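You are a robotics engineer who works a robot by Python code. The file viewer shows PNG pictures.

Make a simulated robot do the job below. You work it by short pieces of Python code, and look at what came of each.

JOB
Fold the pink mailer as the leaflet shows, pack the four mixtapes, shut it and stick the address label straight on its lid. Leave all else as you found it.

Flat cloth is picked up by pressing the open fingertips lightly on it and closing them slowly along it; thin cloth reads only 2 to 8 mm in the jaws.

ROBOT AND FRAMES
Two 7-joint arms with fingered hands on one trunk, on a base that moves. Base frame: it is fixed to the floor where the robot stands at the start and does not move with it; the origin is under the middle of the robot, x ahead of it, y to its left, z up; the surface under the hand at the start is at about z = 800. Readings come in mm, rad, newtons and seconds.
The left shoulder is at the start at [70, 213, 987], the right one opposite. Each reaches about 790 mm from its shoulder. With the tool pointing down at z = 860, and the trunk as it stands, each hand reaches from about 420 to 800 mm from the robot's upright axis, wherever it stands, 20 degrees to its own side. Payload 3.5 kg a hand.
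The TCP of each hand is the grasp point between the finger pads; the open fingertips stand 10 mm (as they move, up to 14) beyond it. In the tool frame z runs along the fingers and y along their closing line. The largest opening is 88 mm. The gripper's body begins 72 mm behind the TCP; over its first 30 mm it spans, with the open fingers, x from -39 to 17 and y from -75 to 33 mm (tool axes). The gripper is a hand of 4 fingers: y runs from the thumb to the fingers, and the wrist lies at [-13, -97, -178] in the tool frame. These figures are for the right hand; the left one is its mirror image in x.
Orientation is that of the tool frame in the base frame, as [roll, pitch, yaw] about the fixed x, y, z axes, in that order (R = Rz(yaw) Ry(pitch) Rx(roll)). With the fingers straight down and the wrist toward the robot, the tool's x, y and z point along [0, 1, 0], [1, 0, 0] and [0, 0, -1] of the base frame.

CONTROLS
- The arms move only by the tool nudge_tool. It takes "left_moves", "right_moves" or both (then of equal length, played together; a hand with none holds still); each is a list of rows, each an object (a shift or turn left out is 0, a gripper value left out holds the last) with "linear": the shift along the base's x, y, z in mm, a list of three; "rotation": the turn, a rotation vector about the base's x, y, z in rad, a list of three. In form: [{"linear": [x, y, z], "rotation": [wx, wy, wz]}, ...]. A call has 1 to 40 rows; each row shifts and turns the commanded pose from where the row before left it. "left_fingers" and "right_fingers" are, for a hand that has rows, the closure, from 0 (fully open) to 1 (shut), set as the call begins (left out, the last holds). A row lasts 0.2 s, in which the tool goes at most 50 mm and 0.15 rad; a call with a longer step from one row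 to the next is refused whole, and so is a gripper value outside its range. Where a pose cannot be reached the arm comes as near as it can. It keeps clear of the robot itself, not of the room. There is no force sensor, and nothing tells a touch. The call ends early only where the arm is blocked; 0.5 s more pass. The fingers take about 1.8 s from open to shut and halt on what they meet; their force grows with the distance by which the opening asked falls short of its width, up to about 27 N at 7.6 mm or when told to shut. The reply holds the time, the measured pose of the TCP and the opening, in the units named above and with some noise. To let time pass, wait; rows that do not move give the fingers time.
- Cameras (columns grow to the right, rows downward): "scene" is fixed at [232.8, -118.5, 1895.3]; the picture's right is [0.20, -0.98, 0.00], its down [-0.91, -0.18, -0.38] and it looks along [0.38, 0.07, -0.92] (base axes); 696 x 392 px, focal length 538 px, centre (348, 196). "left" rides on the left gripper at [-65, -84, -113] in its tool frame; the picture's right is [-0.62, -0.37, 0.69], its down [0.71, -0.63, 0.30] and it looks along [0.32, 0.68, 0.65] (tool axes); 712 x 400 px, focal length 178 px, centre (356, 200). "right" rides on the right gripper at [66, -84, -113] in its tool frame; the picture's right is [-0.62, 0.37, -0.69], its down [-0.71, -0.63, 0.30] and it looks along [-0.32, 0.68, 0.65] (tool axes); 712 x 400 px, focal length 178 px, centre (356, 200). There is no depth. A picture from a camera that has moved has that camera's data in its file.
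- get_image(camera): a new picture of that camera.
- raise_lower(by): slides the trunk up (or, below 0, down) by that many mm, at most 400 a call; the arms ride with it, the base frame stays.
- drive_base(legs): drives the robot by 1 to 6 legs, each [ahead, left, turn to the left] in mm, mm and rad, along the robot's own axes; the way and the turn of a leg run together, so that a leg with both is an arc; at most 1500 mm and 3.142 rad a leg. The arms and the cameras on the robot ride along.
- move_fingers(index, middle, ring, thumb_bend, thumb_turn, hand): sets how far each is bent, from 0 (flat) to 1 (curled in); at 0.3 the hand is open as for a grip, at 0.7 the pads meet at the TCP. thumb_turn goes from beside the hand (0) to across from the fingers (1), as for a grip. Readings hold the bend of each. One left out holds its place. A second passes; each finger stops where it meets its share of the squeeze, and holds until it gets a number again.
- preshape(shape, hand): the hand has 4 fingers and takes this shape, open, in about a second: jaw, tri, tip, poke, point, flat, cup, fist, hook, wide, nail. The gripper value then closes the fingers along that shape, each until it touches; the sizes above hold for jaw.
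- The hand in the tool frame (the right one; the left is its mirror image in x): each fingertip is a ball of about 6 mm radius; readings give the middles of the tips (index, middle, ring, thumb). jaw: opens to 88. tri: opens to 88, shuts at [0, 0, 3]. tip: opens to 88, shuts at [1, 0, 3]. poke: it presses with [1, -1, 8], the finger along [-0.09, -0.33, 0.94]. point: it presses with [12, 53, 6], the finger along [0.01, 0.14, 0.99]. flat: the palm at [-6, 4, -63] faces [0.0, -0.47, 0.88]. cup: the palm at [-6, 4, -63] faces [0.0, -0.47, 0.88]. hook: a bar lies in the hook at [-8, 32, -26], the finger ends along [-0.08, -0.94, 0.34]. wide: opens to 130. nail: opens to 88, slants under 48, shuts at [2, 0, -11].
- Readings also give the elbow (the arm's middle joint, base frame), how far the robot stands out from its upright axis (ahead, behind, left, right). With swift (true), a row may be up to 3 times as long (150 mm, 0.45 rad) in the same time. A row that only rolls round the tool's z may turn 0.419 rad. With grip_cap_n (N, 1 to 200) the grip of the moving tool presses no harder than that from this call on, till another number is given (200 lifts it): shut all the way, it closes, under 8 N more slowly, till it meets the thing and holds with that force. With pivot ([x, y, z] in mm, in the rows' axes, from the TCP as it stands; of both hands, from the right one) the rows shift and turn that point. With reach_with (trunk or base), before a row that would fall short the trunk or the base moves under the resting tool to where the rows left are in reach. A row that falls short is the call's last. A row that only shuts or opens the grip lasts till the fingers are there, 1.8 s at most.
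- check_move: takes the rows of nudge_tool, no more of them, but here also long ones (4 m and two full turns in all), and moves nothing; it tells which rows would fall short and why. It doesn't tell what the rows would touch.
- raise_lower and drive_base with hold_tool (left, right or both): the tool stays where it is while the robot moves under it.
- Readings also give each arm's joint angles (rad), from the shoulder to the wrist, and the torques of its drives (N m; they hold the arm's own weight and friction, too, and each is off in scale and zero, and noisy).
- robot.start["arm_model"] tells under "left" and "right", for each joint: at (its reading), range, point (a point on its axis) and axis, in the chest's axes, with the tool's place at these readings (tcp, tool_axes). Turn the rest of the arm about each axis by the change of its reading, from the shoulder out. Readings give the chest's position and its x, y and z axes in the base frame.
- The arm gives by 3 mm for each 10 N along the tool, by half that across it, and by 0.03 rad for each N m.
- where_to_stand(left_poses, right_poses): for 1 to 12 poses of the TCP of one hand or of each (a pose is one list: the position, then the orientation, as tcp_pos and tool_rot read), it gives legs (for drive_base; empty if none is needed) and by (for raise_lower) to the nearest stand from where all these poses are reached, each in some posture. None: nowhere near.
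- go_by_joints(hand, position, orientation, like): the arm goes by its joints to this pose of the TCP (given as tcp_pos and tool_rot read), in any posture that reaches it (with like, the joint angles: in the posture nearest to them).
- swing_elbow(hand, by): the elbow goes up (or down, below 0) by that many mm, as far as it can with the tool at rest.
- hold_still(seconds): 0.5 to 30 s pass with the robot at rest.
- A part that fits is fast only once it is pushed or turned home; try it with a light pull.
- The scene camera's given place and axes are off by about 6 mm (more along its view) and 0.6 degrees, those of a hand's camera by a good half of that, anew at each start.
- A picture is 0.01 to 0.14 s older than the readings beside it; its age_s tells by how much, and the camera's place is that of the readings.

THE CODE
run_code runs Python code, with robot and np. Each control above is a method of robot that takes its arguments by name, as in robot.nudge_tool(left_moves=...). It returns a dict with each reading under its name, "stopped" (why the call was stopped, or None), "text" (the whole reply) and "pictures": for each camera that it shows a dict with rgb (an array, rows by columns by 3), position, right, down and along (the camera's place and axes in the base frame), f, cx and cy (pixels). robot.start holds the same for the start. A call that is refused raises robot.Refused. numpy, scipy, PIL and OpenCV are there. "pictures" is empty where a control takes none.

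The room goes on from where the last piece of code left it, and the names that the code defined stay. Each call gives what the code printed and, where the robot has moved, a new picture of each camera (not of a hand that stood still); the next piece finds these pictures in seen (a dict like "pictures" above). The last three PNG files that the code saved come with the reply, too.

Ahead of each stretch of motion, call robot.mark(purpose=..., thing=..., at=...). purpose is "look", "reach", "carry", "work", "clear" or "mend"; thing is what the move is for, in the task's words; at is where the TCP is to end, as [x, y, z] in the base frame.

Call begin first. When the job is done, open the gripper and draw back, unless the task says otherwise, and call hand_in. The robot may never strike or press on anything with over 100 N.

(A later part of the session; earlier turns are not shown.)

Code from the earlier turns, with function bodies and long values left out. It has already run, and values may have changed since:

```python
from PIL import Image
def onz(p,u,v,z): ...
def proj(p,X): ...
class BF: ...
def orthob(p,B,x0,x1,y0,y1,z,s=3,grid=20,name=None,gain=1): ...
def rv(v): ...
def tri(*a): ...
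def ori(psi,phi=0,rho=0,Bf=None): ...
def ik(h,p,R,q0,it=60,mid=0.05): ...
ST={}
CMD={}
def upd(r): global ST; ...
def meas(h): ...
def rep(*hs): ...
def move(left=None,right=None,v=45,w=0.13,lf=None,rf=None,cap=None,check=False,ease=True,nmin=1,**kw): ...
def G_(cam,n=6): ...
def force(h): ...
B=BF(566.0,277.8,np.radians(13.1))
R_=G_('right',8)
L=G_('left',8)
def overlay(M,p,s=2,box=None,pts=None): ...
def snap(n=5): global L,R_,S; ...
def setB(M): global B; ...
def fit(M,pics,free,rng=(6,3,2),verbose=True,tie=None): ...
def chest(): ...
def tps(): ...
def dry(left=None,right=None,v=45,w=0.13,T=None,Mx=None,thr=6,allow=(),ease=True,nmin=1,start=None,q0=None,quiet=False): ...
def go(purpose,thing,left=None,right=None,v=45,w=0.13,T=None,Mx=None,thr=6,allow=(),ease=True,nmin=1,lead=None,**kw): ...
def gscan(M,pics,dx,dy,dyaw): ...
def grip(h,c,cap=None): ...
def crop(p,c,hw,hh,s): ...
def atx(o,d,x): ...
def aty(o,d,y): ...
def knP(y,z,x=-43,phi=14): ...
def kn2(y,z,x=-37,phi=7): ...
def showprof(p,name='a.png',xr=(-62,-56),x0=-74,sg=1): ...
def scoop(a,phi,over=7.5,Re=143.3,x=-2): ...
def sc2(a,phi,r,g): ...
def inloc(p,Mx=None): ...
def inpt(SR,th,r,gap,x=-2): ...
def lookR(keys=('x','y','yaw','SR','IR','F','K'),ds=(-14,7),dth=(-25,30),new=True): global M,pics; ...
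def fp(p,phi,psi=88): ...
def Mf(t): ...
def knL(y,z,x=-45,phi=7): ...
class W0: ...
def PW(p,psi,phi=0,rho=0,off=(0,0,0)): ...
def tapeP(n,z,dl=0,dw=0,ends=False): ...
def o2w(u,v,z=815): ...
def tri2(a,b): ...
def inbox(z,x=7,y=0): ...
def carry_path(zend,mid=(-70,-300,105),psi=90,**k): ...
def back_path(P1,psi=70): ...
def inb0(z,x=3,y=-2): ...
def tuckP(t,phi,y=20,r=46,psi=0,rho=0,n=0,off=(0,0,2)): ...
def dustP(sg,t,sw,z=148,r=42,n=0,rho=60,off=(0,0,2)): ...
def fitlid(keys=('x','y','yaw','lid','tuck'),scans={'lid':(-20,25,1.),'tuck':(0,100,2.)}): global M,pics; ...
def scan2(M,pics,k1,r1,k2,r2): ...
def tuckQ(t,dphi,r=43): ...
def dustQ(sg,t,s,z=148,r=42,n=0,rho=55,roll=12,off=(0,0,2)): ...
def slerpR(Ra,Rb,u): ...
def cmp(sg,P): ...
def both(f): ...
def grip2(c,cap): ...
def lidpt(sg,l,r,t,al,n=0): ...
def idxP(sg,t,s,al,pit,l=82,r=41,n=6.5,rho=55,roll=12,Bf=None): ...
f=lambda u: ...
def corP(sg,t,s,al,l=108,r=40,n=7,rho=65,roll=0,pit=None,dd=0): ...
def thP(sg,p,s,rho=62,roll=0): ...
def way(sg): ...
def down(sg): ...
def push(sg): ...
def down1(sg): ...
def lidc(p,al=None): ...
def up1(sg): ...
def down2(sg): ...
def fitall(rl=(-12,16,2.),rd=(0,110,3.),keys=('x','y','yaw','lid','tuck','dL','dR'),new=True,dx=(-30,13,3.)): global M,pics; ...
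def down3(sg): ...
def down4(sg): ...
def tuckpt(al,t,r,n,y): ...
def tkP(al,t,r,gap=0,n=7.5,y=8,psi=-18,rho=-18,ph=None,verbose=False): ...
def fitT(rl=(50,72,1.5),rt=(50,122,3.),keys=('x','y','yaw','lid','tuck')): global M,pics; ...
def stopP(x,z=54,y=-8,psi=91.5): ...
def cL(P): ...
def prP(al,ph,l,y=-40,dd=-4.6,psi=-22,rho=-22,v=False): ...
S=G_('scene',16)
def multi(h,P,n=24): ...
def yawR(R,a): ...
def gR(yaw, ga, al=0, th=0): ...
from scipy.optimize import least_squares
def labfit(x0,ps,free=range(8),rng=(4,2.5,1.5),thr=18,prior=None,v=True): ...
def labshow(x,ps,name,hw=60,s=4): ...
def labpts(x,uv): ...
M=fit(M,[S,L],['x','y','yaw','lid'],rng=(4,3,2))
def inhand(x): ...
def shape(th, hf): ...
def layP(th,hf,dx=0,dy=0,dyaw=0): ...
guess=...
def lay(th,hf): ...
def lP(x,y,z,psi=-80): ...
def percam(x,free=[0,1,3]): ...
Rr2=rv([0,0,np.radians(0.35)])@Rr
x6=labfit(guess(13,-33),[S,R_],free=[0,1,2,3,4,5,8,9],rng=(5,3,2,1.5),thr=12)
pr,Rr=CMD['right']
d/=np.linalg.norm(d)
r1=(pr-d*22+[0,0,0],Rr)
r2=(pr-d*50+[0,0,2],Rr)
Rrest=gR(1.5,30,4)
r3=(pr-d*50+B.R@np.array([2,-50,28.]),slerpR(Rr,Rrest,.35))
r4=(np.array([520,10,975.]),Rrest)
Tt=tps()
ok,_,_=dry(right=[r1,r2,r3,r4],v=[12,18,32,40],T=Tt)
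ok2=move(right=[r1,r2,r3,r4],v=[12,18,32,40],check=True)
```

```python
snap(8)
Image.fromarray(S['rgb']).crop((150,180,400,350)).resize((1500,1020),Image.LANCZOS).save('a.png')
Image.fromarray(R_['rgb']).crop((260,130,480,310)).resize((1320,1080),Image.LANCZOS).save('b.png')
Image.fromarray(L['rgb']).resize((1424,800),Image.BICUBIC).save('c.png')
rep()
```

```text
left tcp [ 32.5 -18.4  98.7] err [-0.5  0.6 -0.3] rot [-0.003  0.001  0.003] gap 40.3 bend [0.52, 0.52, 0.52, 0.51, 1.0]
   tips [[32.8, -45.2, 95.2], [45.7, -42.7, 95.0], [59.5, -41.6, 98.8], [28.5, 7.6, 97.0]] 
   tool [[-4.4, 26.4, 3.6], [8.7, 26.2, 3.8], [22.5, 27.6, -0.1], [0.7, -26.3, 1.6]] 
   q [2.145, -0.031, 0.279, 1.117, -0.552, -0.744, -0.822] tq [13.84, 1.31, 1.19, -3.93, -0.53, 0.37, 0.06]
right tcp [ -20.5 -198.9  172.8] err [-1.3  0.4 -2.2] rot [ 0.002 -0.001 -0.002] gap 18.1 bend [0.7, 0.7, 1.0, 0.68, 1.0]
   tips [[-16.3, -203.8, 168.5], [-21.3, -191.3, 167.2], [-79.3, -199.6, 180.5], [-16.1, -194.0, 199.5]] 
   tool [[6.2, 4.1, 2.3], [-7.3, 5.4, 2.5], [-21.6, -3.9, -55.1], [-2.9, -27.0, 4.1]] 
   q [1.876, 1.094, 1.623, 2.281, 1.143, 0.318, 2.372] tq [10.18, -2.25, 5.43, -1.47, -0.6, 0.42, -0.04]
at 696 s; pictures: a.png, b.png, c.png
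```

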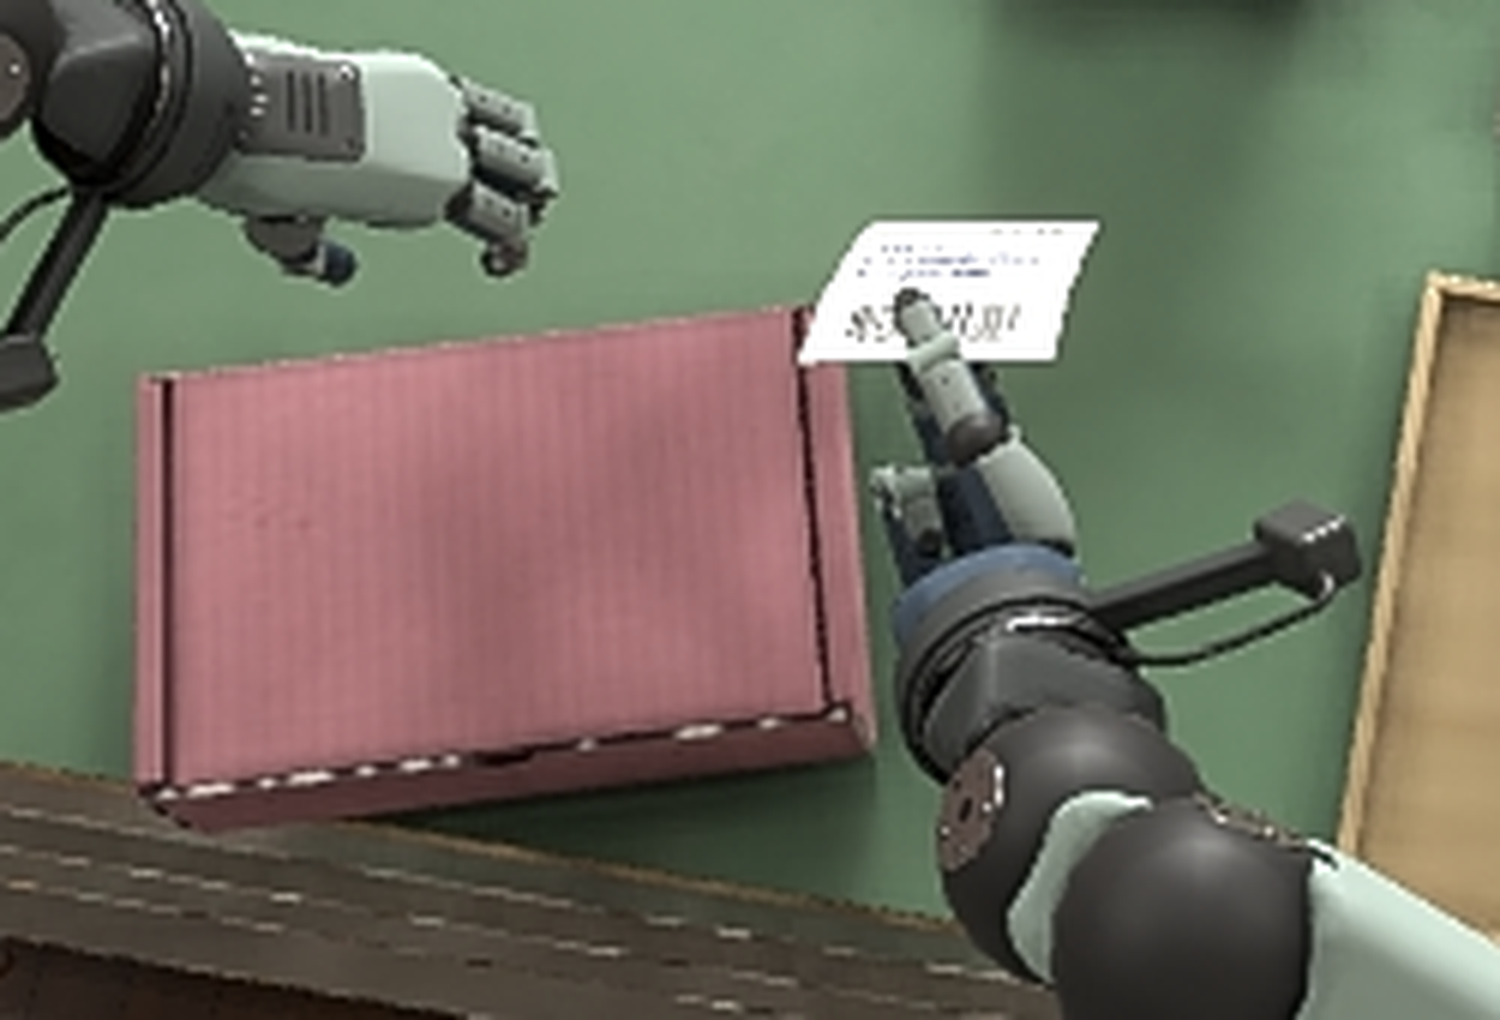

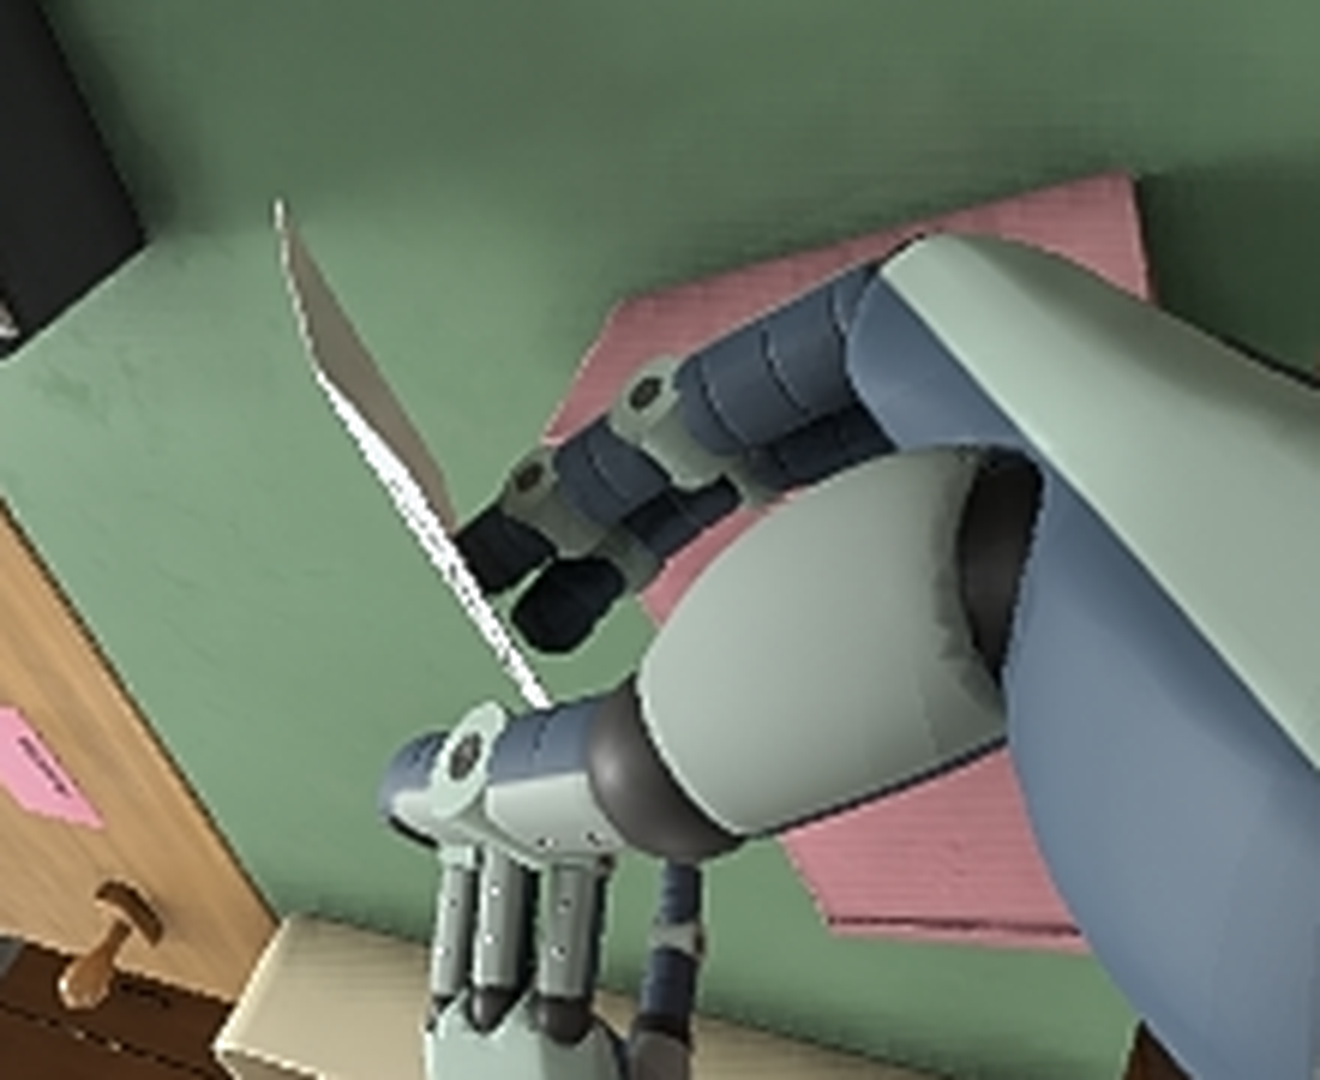

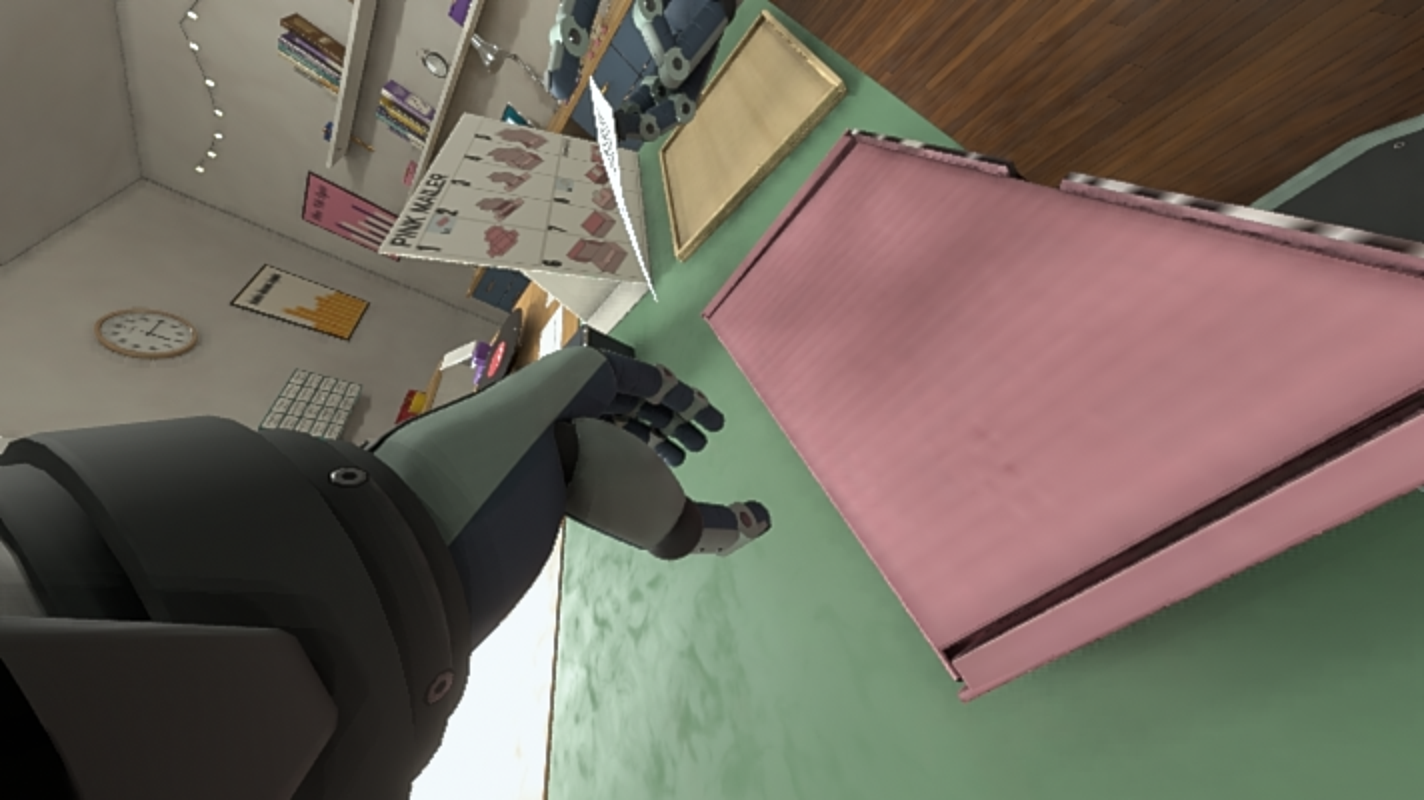

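```python
s_=lambda u,v:(150+u/6,180+v/6); r_=lambda u,v:(260+u/6,130+v/6); l_=lambda u,v:(u/2,v/2)
print('BR',tri((S,*s_(1100,222)),(R_,*r_(279,200))))
print('BL',tri((S,*s_(874,221)),(L,*l_(657,301)),(R_,*r_(457,530))))
print('FL',tri((S,*s_(798,365)),(L,*l_(590,76))))
print('FR',[onz(S,*s_(1055,358),z).round(1) for z in (975,985)])
cs=[onz(S,*s_(*a),872) for a in ((140,377),(843,305),(850,703),(136,795))]; print(np.round(cs,1))
cc=np.mean(cs,0); d=cs[3]-cs[2]; yw=np.degrees(np.arctan2(d[1],d[0]))-90; print(cc,yw)
M2=dict(M); M2.update(x=cc[0],y=cc[1],yaw=yw); M2=fit(M2,[S,L,R_],['x','y','yaw','lid'],rng=(6,4,3,2))
Image.fromarray(overlay(M2,S,5,(150,180,400,350))).save('a.png')
```

```text
BR (array([593. , -19.8, 902.9]), [2.7, 2.7])
BL (array([575.6,  58.6, 902.8]), [9.4, 3.9, 8.2])
FL (array([502.4,  47.7, 991.9]), [0.5, 0.5])
FR [array([523.9, -24. , 975. ]), array([520.7, -25. , 985. ])]
[[491.  281.3 872. ]
 [560.6  59.4 872. ]
 [431.   26.2 872. ]
 [359.4 239.3 872. ]]
[460.4794474  151.56479859 872.        ] 18.565196989391907
fit {'x': '461.1±0.1', 'y': '152.1±0.1', 'yaw': '17.9±0.1', 'lid': '88.1±0.1'} n [306, 232, 87] med 0.35
at 696 s; pictures: a.png
```

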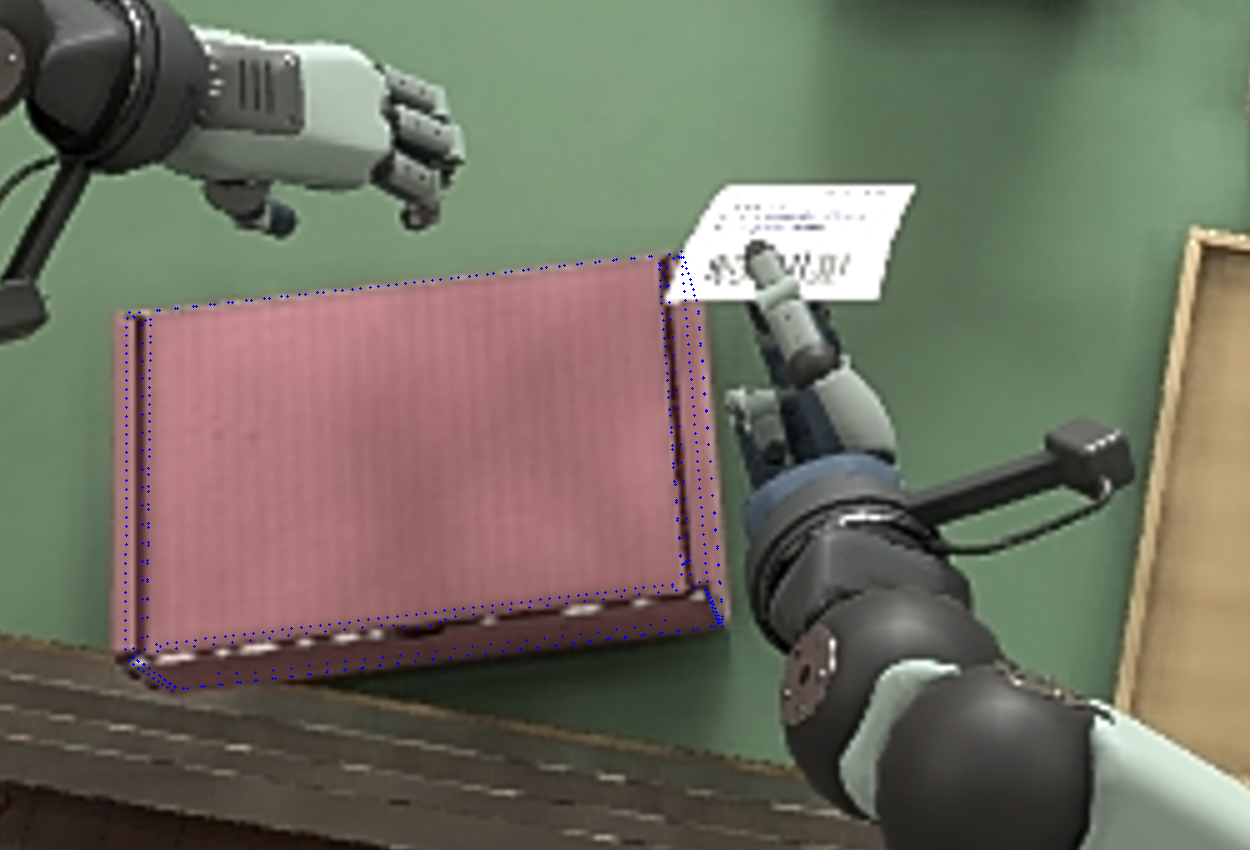

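```python
M=M2; setB(M)
x7=np.array([511,11,989,13,42,0,115.2,76.5,11,3,1/3,2/3],float)
tg={'S':[((1,-.5),s_(1100,222)),((1,.5),s_(874,221)),((0,.5),s_(798,365)),((0,-.5),s_(1055,358))],'R':[((1,-.5),r_(279,200)),((1,.5),r_(457,530))],'L':[((0,.5),l_(590,76))]}
def rs(z):
    y=x7.copy(); y[[0,1,2,3,4,5,8,9]]=z
    return np.concatenate([proj(p,labpts(y,[a]))[0]-b for k,p in (('S',S),('R',R_),('L',L)) for a,b in tg[k]]+[[(z[6]-11)*.2,(z[7]-3)*.4]])
o=least_squares(rs,x7[[0,1,2,3,4,5,8,9]]); x7[[0,1,2,3,4,5,8,9]]=o.x; print(x7.round(1),o.fun.round(1))
x7b=labfit(x7,[S],free=[0,1,3,4,5],rng=(2,1.5),prior=[3,3,1,3,3,3,1,1,3,3,1,1])
labshow(x7,[S,R_,L],'a.png',hw=70)
pm,Rm=meas('right'); W=pm+tps()['right']@Rm.T
Rl=rv([0,0,np.radians(x7[3])])@rv([0,np.radians(x7[4]),0])@rv([np.radians(x7[5]),0,0]); print('tips in label frame',((W-x7[:3])@Rl).round(1))
print(labpts(x7,[(0,.5),(0,-.5),(1,.5),(1,-.5)]).round(1))
```

```text
[ 5.095e+02  1.010e+01  9.941e+02  8.300e+00  3.970e+01 -3.300e+00
  1.152e+02  7.650e+01  1.430e+01  3.500e+00  3.000e-01  7.000e-01] [-2.4  1.8 -3.7  2.   0.1 -0.5  0.7  0.7 -0.7  1.8 -3.5 -5.1 -0.2 -0.6
  0.7  0.2]
[509.8, 11.1, 994.1, 4.5, 37.7, -8.4, 115.2, 76.5, 14.3, 3.5, 0.3, 0.7] n [61] rms 0.24
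tips in label frame [[ 26.6  -5.5 -11.4]
 [ 23.4   7.2 -15. ]
 [-29.6  -0.4 -42.3]
 [  6.9   3.   12.9]]
[[502.7  47.7 992.4]
 [516.4 -27.5 995.7]
 [574.9  56.9 904.4]
 [588.6 -18.3 907.8]]
at 696 s; pictures: a.png
```

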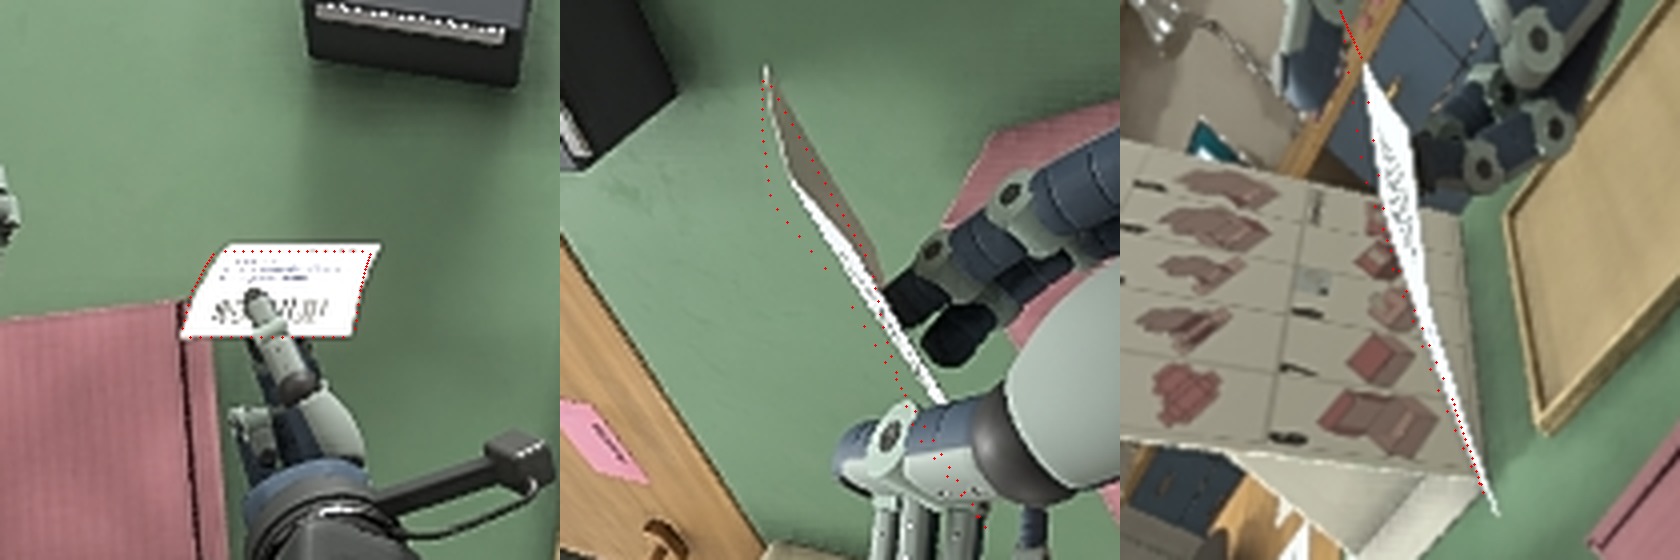

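```python
np.set_printoptions(suppress=True)
def labR(x): return rv([0,0,np.radians(x[3])])@rv([0,np.radians(x[4]),0])@rv([np.radians(x[5]),0,0])
tg={'S':[((1,-.5),s_(1100,222)),((1,.5),s_(874,221)),((0,.5),s_(798,365)),((0,-.5),s_(1055,358))],'R':[((1,-.5),r_(279,200)),((1,.5),r_(457,530))],'L':[((1,.5),l_(657,301))]}
def rs(z):
    y=x7.copy(); y[[0,1,2,3,4,5,8,9]]=z
    return np.concatenate([(proj(p,labpts(y,[a]))[0]-b)*w for k,p,w in (('S',S,2),('R',R_,.6),('L',L,.3)) for a,b in tg[k]]+[[(z[6]-11)*.2,(z[7]-3)*.4,(((W[0]-y[:3])@labR(y))[2]+6.5)*1.5]])
o=least_squares(rs,x7[[0,1,2,3,4,5,8,9]],loss='soft_l1'); x7[[0,1,2,3,4,5,8,9]]=o.x; print(x7.round(1),o.fun.round(1))
labshow(x7,[S,R_,L],'a.png',hw=70)
print('tips in label frame',((W-x7[:3])@labR(x7)).round(1))
print(labpts(x7,[(0,.5),(0,-.5),(1,.5),(1,-.5)]).round(1))
```

```text
[511.9  11.9 985.9   4.6  41.1  -8.2 115.2  76.5   9.5   2.8   0.3   0.7] [-0.2 -0.2 -1.7  1.5  0.2 -0.4 -0.1  0.7 -2.6 -1.3 -3.5 -6.7 -0.4  0.1
 -0.3 -0.1 -0.2]
tips in label frame [[ 19.9  -6.   -6.6]
 [ 16.3   6.7  -9.8]
 [-35.5  -2.1 -38.9]
 [ -0.9   0.5  17.5]]
[[505.3  49.4 981.8]
 [518.5 -25.5 990.1]
 [581.4  53.4 896.1]
 [594.6 -21.5 904.4]]
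at 696 s; pictures: a.png
```

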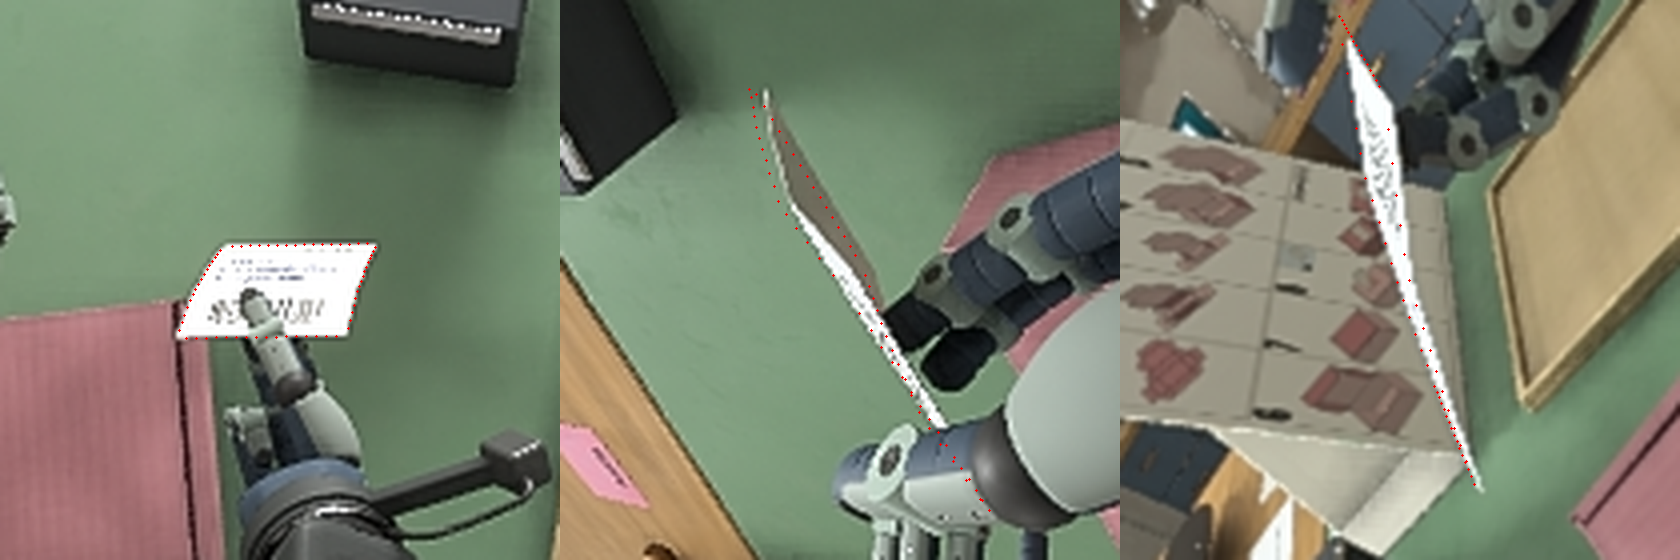

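```python
robot.mark(purpose='mend',thing='address label',at=CMD['right'][0].round(1).tolist())
grip('right',1.0,5); rep(); snap(6)
x8=labfit(guess(),[S,R_],free=[0,1,2,3,4,5,8,9],rng=(8,5,3,2,1.5),thr=12); labshow(x8,[S,R_,L],'a.png',hw=70)
pm,Rm=meas('right'); W=pm+tps()['right']@Rm.T; print('tips in label frame',((W-x8[:3])@labR(x8)).round(1))
c,C=chest()
for bx,by,yw in ((515,175,18),(535,180,18),(550,175,18),(535,160,18)):
    Bc=BF(bx,by,np.radians(yw))
    a=ik('left',C.T@(Bc.w((35,-19,78))-c),C.T@ori(-80,0,0,Bc),ST['left_joint angles'])
    b=ik('right',C.T@(Bc.w((-42,-19,104))-c),C.T@gR(yw,30,0,20),ST['right_joint angles']); b2=ik('right',C.T@(Bc.w((-90,-30,100))-c),C.T@gR(yw,30,0,20),b[0])
    print(bx,by,'L',a[0].round(2),round(a[3],2),'R',b[0].round(2),round(b[3],2),round(b2[3],2))
```

```text
left tcp [90.9 17.6 98.5] err [-0.5  0.6 -0.5] rot [-0.001  0.003  0.003] gap 40.3 bend [0.52, 0.52, 0.52, 0.51, 1.0]
   tips [[87.1, -8.9, 94.9], [100.2, -8.4, 94.7], [114.1, -9.4, 98.5], [90.9, 43.9, 96.9]] 
   tool [[-4.4, 26.4, 3.6], [8.7, 26.2, 3.8], [22.5, 27.6, -0.1], [0.7, -26.3, 1.6]] 
   q [2.143, -0.031, 0.279, 1.117, -0.552, -0.744, -0.822] tq [14.23, 1.53, 1.07, -3.69, -0.56, 0.44, 0.04]
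right tcp [  11.4 -152.7  172.9] err [-1.1  0.6 -2.1] rot [ 0.001 -0.    -0.004] gap 0.0 bend [0.7, 0.71, 0.95, 0.69, 1.0]
   tips [[16.8, -158.9, 167.7], [13.5, -145.0, 169.4], [-38.8, -143.0, 182.5], [15.3, -152.0, 180.6]] 
   tool [[7.3, 4.9, 4.2], [-7.0, 3.2, 4.1], [-21.1, -6.3, -47.1], [0.2, -8.0, 3.4]] 
   q [1.876, 1.094, 1.623, 2.281, 1.143, 0.318, 2.372] tq [9.74, -1.64, 5.5, -1.66, -0.69, 0.35, -0.1]
[510.8, 12.1, 976.1, 7.3, 19.1, 1.7, 115.2, 76.5, 20.9, 3.0, 0.3, 0.7] n [34, 50] rms 0.4
tips in label frame [[ 16.1  -8.1  -3. ]
 [ 10.1   5.   -3.7]
 [-43.1  -2.7  -8.1]
 [  9.2  -1.2   8.1]]
515 175 L [ 2.06  0.04  0.67  1.16  0.06 -0.65 -1.09] 0.44 R [1.94 0.71 1.34 2.07 0.89 0.07 2.39] 0.44 0.23
535 180 L [ 2.01 -0.01  0.61  1.01 -0.01 -0.73 -1.05] 0.39 R [1.92 0.68 1.34 1.98 0.88 0.04 2.34] 0.53 0.32
550 175 L [ 1.95 -0.06  0.59  0.86 -0.05 -0.8  -1.02] 0.34 R [1.91 0.69 1.34 1.92 0.88 0.01 2.29] 0.59 0.37
535 160 L [ 2.   -0.04  0.66  0.99  0.05 -0.72 -1.07] 0.36 R [1.94 0.75 1.32 2.01 0.87 0.02 2.31] 0.5 0.29
at 697 s; pictures: scene, right, a.png
```

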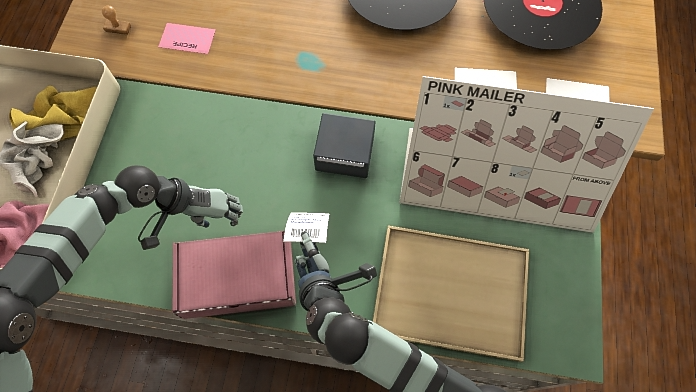

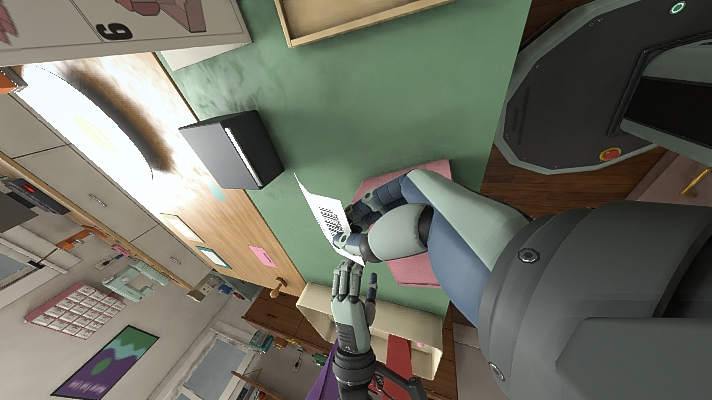

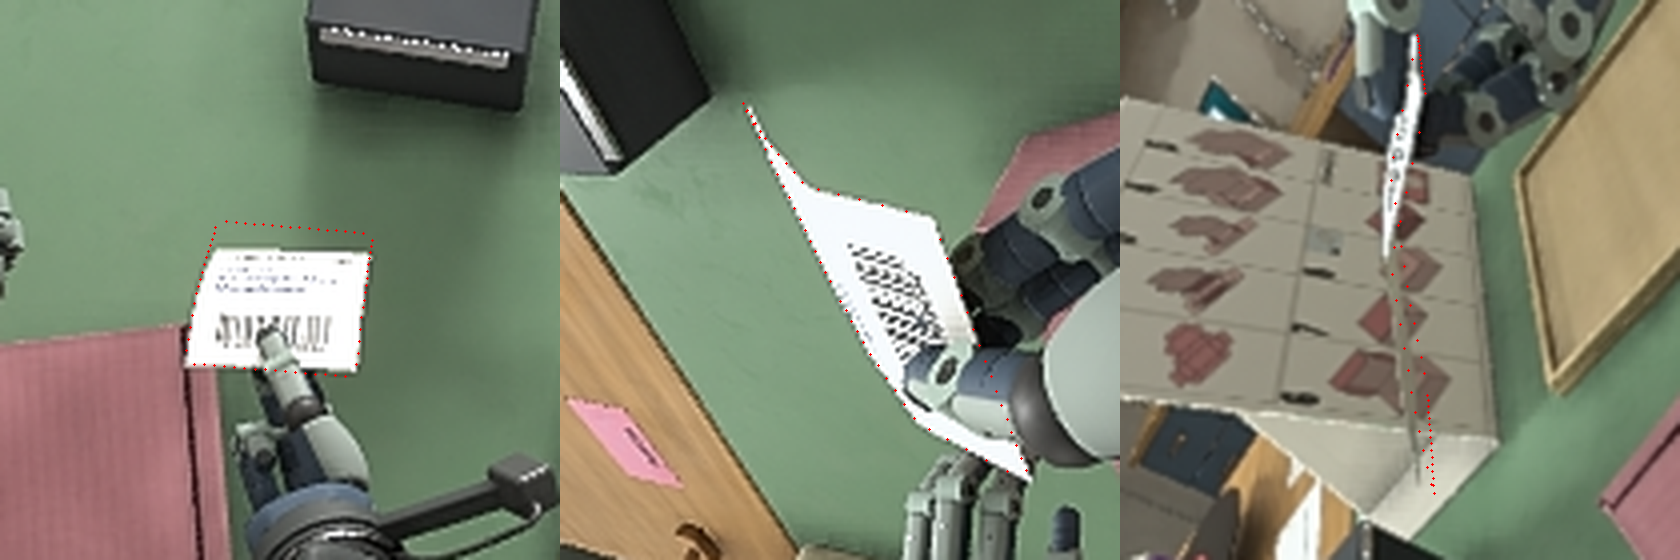

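```python
cc=labpts(x8,[(.5,0)])[0]
def cr(p,u,v,cc,hw=70,s=4):
    u0=proj(p,cc[None])[0]; return np.array([int(u0[0]-hw),int(u0[1]-hw)])+np.array([u,v])/s
tg=[(S,(1,.5),cr(S,213,247,cc),2),(S,(1,-.5),cr(S,371,253,cc),2),(S,(0,.5),cr(S,185,367,cc),2),(S,(0,-.5),cr(S,357,372,cc),2),(R_,(1,-.5),cr(R_,746-560,103,cc),.6),(R_,(0,-.5),cr(R_,934-560,217,cc),.6),(R_,(0,.5),cr(R_,1033-560,484,cc),.6)]
def rs(z):
    y=x8.copy(); y[[0,1,2,3,4,5,8,9]]=z
    return np.concatenate([(proj(p,labpts(y,[a]))[0]-b)*w for p,a,b,w in tg]+[[(z[6]-14)*.1,(z[7]-4)*.4]])
o=least_squares(rs,x8[[0,1,2,3,4,5,8,9]],loss='soft_l1'); x8[[0,1,2,3,4,5,8,9]]=o.x; print(x8.round(1),o.fun.round(1))
x8=labfit(x8,[S,R_],free=[0,1,2,3,4,5,8,9],rng=(2,1.5),thr=12,prior=[3,3,3,3,3,3,1,1,3,1,1,1])
labshow(x8,[S,R_,L],'a.png',hw=70); print('tips in label frame',((W-x8[:3])@labR(x8)).round(1)); print(labpts(x8,[(0,.5),(0,-.5),(1,.5),(1,-.5)]).round(1))
```

```text
[510.6  11.4 977.    8.8  -1.2  -0.  115.2  76.5  54.6   4.3   0.3   0.7] [ 0.2 -0.4 -0.3 -0.3  0.3 -0.1 -0.   0.9  2.6 -0.3 -1.8  0.9  0.5 -0.3
  4.1  0.1]
[512.1, 10.7, 976.4, 9.0, 1.6, -0.9, 115.2, 76.5, 53.5, 2.7, 0.3, 0.7] n [57, 12] rms 0.43
tips in label frame [[ 13.   -6.7  -8.4]
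 [  7.6   6.5  -6.6]
 [-44.7   0.3   4.9]
 [ 10.1  -0.3   4.6]]
[[506.1  48.5 975.8]
 [518.2 -27.1 976.9]
 [586.1  60.2 910.8]
 [598.1 -15.3 911.9]]
at 697 s; pictures: a.png
```

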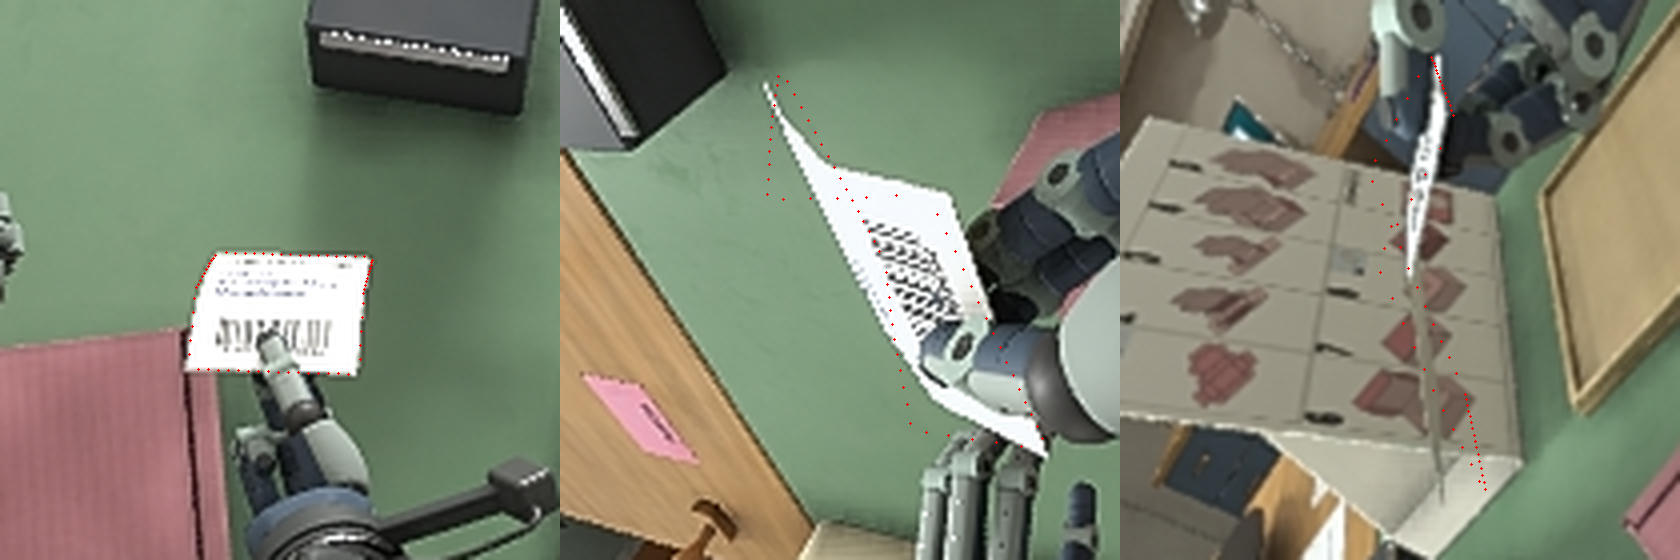

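```python
tg2=tg+[(R_,(1/3,-.5),cr(R_,812-560,188,cc),.5),(R_,(1/3,.5),cr(R_,918-560,420,cc),.3),(L,(1,.5),cr(L,1418-1120,484,cc),.3),(L,(0,-.5),cr(L,1413-1120,36,cc),.2)]
x8=np.array([510.8,12.1,976.1,7.3,19.1,1.7,115.2,76.5,14,4,1/3,2/3])
def rs(z):
    y=x8.copy(); y[[0,1,2,3,4,5,8,9]]=z
    return np.concatenate([(proj(p,labpts(y,[a]))[0]-b)*w for p,a,b,w in tg2]+[[(z[6]-14)*.15,(z[7]-4)*.1]])
o=least_squares(rs,x8[[0,1,2,3,4,5,8,9]],loss='soft_l1'); x8[[0,1,2,3,4,5,8,9]]=o.x; print(x8.round(1),o.fun.round(1))
labshow(x8,[S,R_,L],'a.png',hw=70); print('tips in label frame',((W-x8[:3])@labR(x8)).round(1))
print([p.get('age_s') for p in (S,R_,L)])
snap(3); labshow(x8,[S,R_,L],'b.png',hw=70)
```

```text
[510.4  11.4 977.1   9.   21.8   0.8 115.2  76.5  15.3  23.3   0.3   0.7] [ 0.4 -0.8 -0.8 -0.3  0.2 -0.   0.   1.3  3.9 -1.9 -1.5  0.7  0.5  0.
 -0.8 -0.   0.7  0.2  3.8  0.6 -0.1 -0.3  0.2  1.9]
tips in label frame [[ 16.9  -7.8  -3.3]
 [ 11.3   5.4  -3.9]
 [-41.8  -0.7 -11. ]
 [  9.7  -1.1   7.7]]
[0.111, 0.045, 0.023]
at 697 s; pictures: a.png, b.png
```

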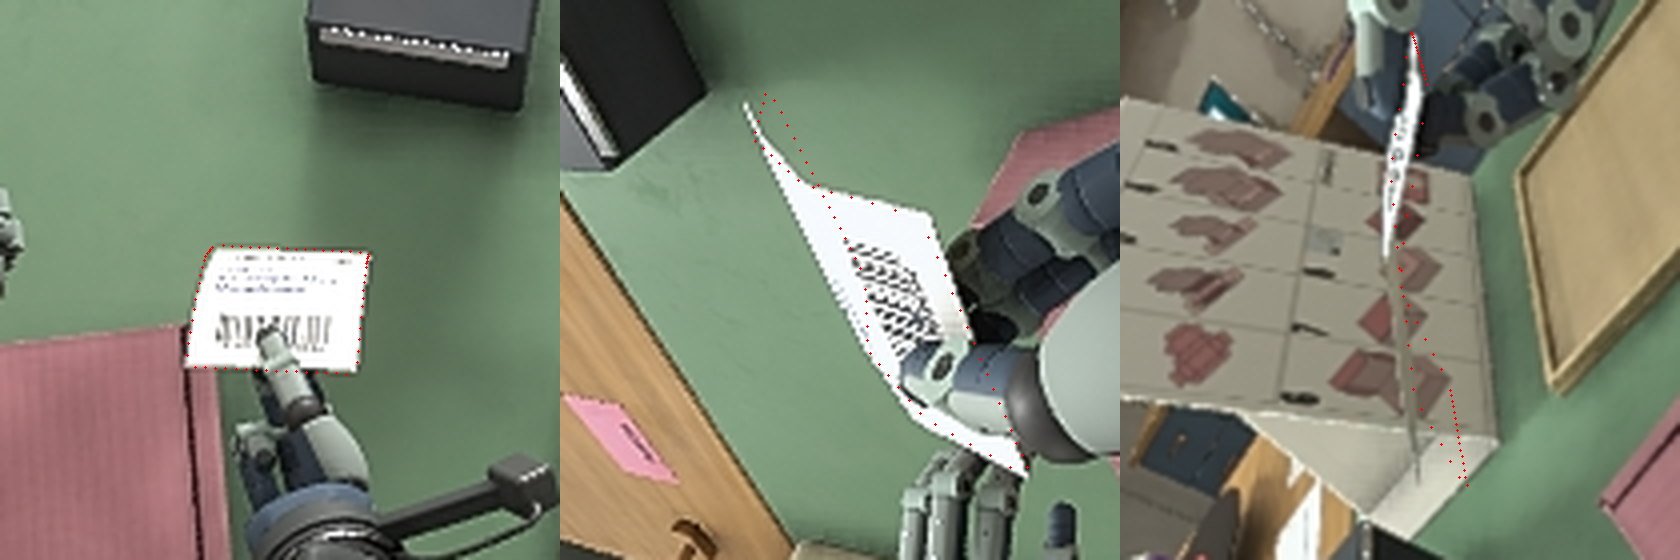

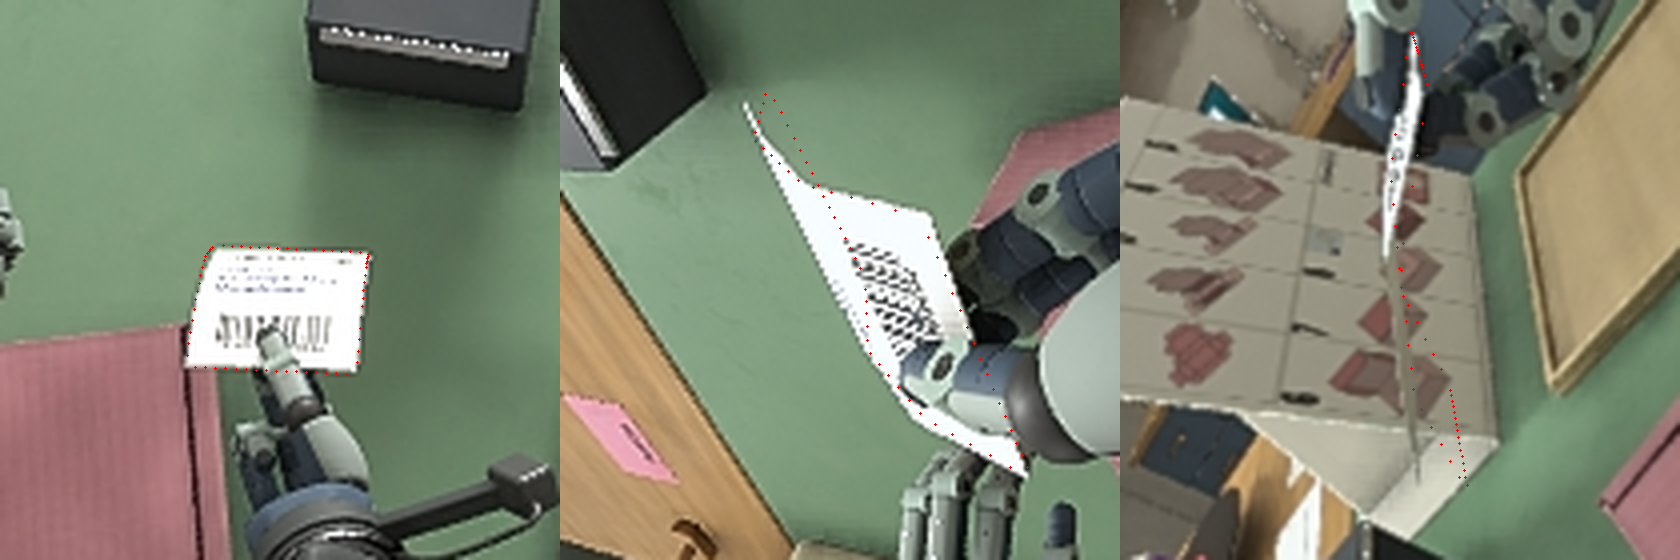

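```python
Rl=CMD['left'][1]; a=lambda x,y,z:(B.w((x,y,z)),Rl)
Tt=tps(); Tt['left']=np.array([[-5,42,2],[9,43,3],[23,43,0],[0,-43,1.]])
go('mend','pink mailer',left=[a(40,8,104),a(-8,0,96),a(-12,0,84),a(-12,0,76)],v=[32,28,10,6],lf=0.15,T=Tt)
rep(); print(force('left')[0])
S=G_('scene',3); fit(M,[S],['x','y','yaw','lid'],rng=(3,2));
```

```text
7 rows; margins {'left': (0.36, 2)} end q {'l': [2.3, 0.0, 0.5, 1.7, -0.2, -0.4, -1.0]} 
  BAD {} 
  near {'l.mid/lid': (-7, 7), 'l.idx/lid': (-7, 7), 'l.thumb/lid': (-7, 7), 'l.rng/lid': (-4, 7)}
7 rows; every row is in reach
left tcp [-12.4   0.   78.4] err [-0.4  0.   2.4] rot [-0.009 -0.004  0.002] gap 73.8 bend [0.36, 0.37, 0.36, 0.36, 0.98]
   tips [[-17.1, -43.6, 75.8], [-2.1, -43.4, 77.8], [11.1, -44.1, 78.6], [-13.7, 44.7, 75.8]] 
   tool [[-5.8, 43.5, 3.0], [9.2, 43.6, 1.1], [22.4, 44.7, 0.3], [-0.2, -44.7, 2.2]] 
   q [2.395, -0.12, 0.269, 1.66, -0.538, -0.377, -0.864] tq [8.78, 2.35, 0.09, -2.36, 0.0, 0.09, 0.01]
right tcp [  10.8 -152.5  173.1] err [-1.6  0.8 -1.9] rot [ 0.001 -0.001 -0.002] gap 0.0 bend [0.7, 0.71, 1.0, 0.7, 1.0]
   tips [[15.1, -158.7, 169.9], [12.3, -144.9, 172.3], [-45.7, -144.1, 182.4], [14.1, -151.8, 179.8]] 
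   tool [[7.1, 3.0, 2.9], [-7.0, 0.6, 3.2], [-21.4, -5.6, -53.5], [0.1, -6.9, 2.9]] 
   q [1.874, 1.093, 1.623, 2.278, 1.141, 0.318, 2.37] tq [9.26, -1.53, 5.43, -1.98, -0.77, 0.34, -0.13]
[-0.6  0.7  7.5]
fit {'x': '460.5±0.2', 'y': '151.6±0.3', 'yaw': '18.2±0.1', 'lid': '90.4±0.6'} n [308] med 0.51
at 699 s; pictures: scene, left
```

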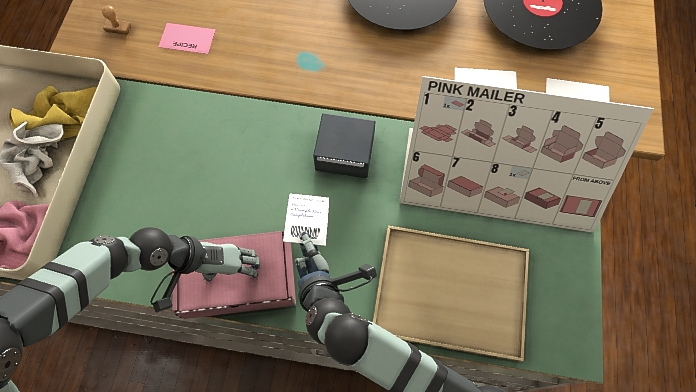

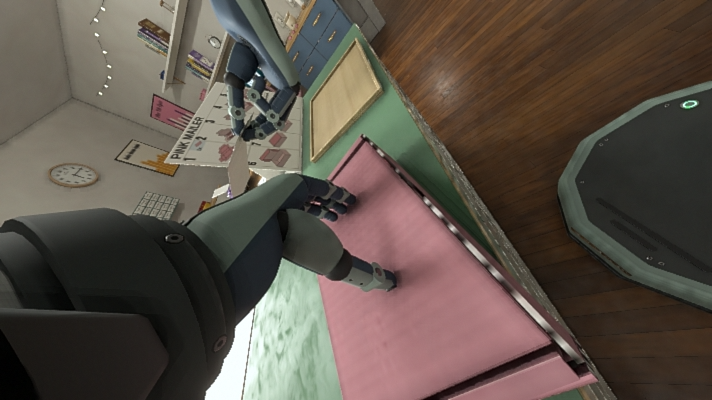

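```python
p0,Rl=CMD['left']; d=np.array([72,28,0.])
go('mend','pink mailer',left=[(p0+d*.1+[0,0,-1],Rl),(p0+d+[0,0,-1],Rl)],v=[6,14])
rep(); print(force('left')[0]); snap(5)
M2=dict(M); M2.update(x=M['x']+70,y=M['y']+27,lid=90.5); M2=gscan(M2,[S,R_],np.arange(-12,7,3.),np.arange(-9,10,3.),np.arange(-6,6.1,2.)); M2=fit(M2,[S,L,R_],['x','y','yaw','lid'],rng=(5,3,2))
x9=labfit(guess(),[S,R_],free=[0,1,2,3,4,5,8,9],rng=(9,6,3,2,1.5),thr=12); labshow(x9,[S,R_,L],'a.png',hw=70)
pm,Rm=meas('right'); W=pm+tps()['right']@Rm.T; print('tips in label frame',((W-x9[:3])@labR(x9)).round(1))
Image.fromarray(overlay(M2,S,5,(150,150,400,320))).save('b.png')
```

```text
8 rows; margins {'left': (0.32, 1)} end q {'l': [2.1, 0.0, 0.5, 1.3, -0.2, -0.7, -1.1]} 
  BAD {} 
  near {'l.thumb/lid': (-8, 1), 'l.mid/lid': (-7, 2), 'l.idx/lid': (-7, 5), 'l.rng/lid': (-5, 1), 'l.mid/K': (-2, 7), 'l.thumb/K': (-2, 8), 'l.rng/K': (0, 6), 'l.idx/K': (2, 8)}
8 rows; every row is in reach
left tcp [63.3  2.8 81.5] err [-1.8 -1.7  6.5] rot [-0.006 -0.001 -0.002] gap 74.6 bend [0.36, 0.36, 0.36, 0.37, 0.96]
   tips [[58.9, -40.9, 79.0], [76.3, -40.8, 77.9], [86.6, -41.4, 81.5], [58.5, 46.5, 79.6]] 
   tool [[-5.3, 43.6, 2.7], [12.1, 43.9, 3.9], [22.4, 44.7, 0.3], [-3.9, -43.8, 1.7]] 
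   q [2.187, -0.079, 0.258, 1.255, -0.553, -0.616, -0.829] tq [8.44, 1.24, -1.99, -1.59, 1.35, -0.23, -0.23]
right tcp [  10.7 -152.6  173.7] err [-1.8  0.7 -1.3] rot [ 0.002  0.001 -0.006] gap 0.0 bend [0.7, 0.71, 1.0, 0.69, 1.0]
   tips [[14.9, -158.9, 170.5], [12.1, -145.1, 172.9], [-46.7, -145.0, 181.5], [13.9, -152.8, 180.9]] 
   tool [[7.1, 3.0, 2.9], [-7.0, 0.6, 3.2], [-20.6, -3.9, -54.5], [0.9, -7.4, 2.6]] 
   q [1.874, 1.091, 1.623, 2.276, 1.141, 0.319, 2.37] tq [10.16, -2.29, 5.6, -1.46, -0.65, 0.39, -0.05]
[-3.2 -1.6 14.1]
fit {'x': '514.5±0.3', 'y': '171.4±0.1', 'yaw': '17.3±0.1', 'lid': '86.8±0.2'} n [96, 91, 88] med 0.51
[508.6, 11.6, 975.7, 7.4, 4.4, 4.6, 115.2, 76.5, 16.9, 5.5, 0.3, 0.7] n [60, 56] rms 0.28
tips in label frame [[ 14.9  -8.4  -3.4]
 [  9.5   4.8  -2.5]
 [-48.8  -5.5   2.5]
 [ 12.   -1.8   6.3]]
at 701 s; pictures: scene, left, a.png, b.png
```

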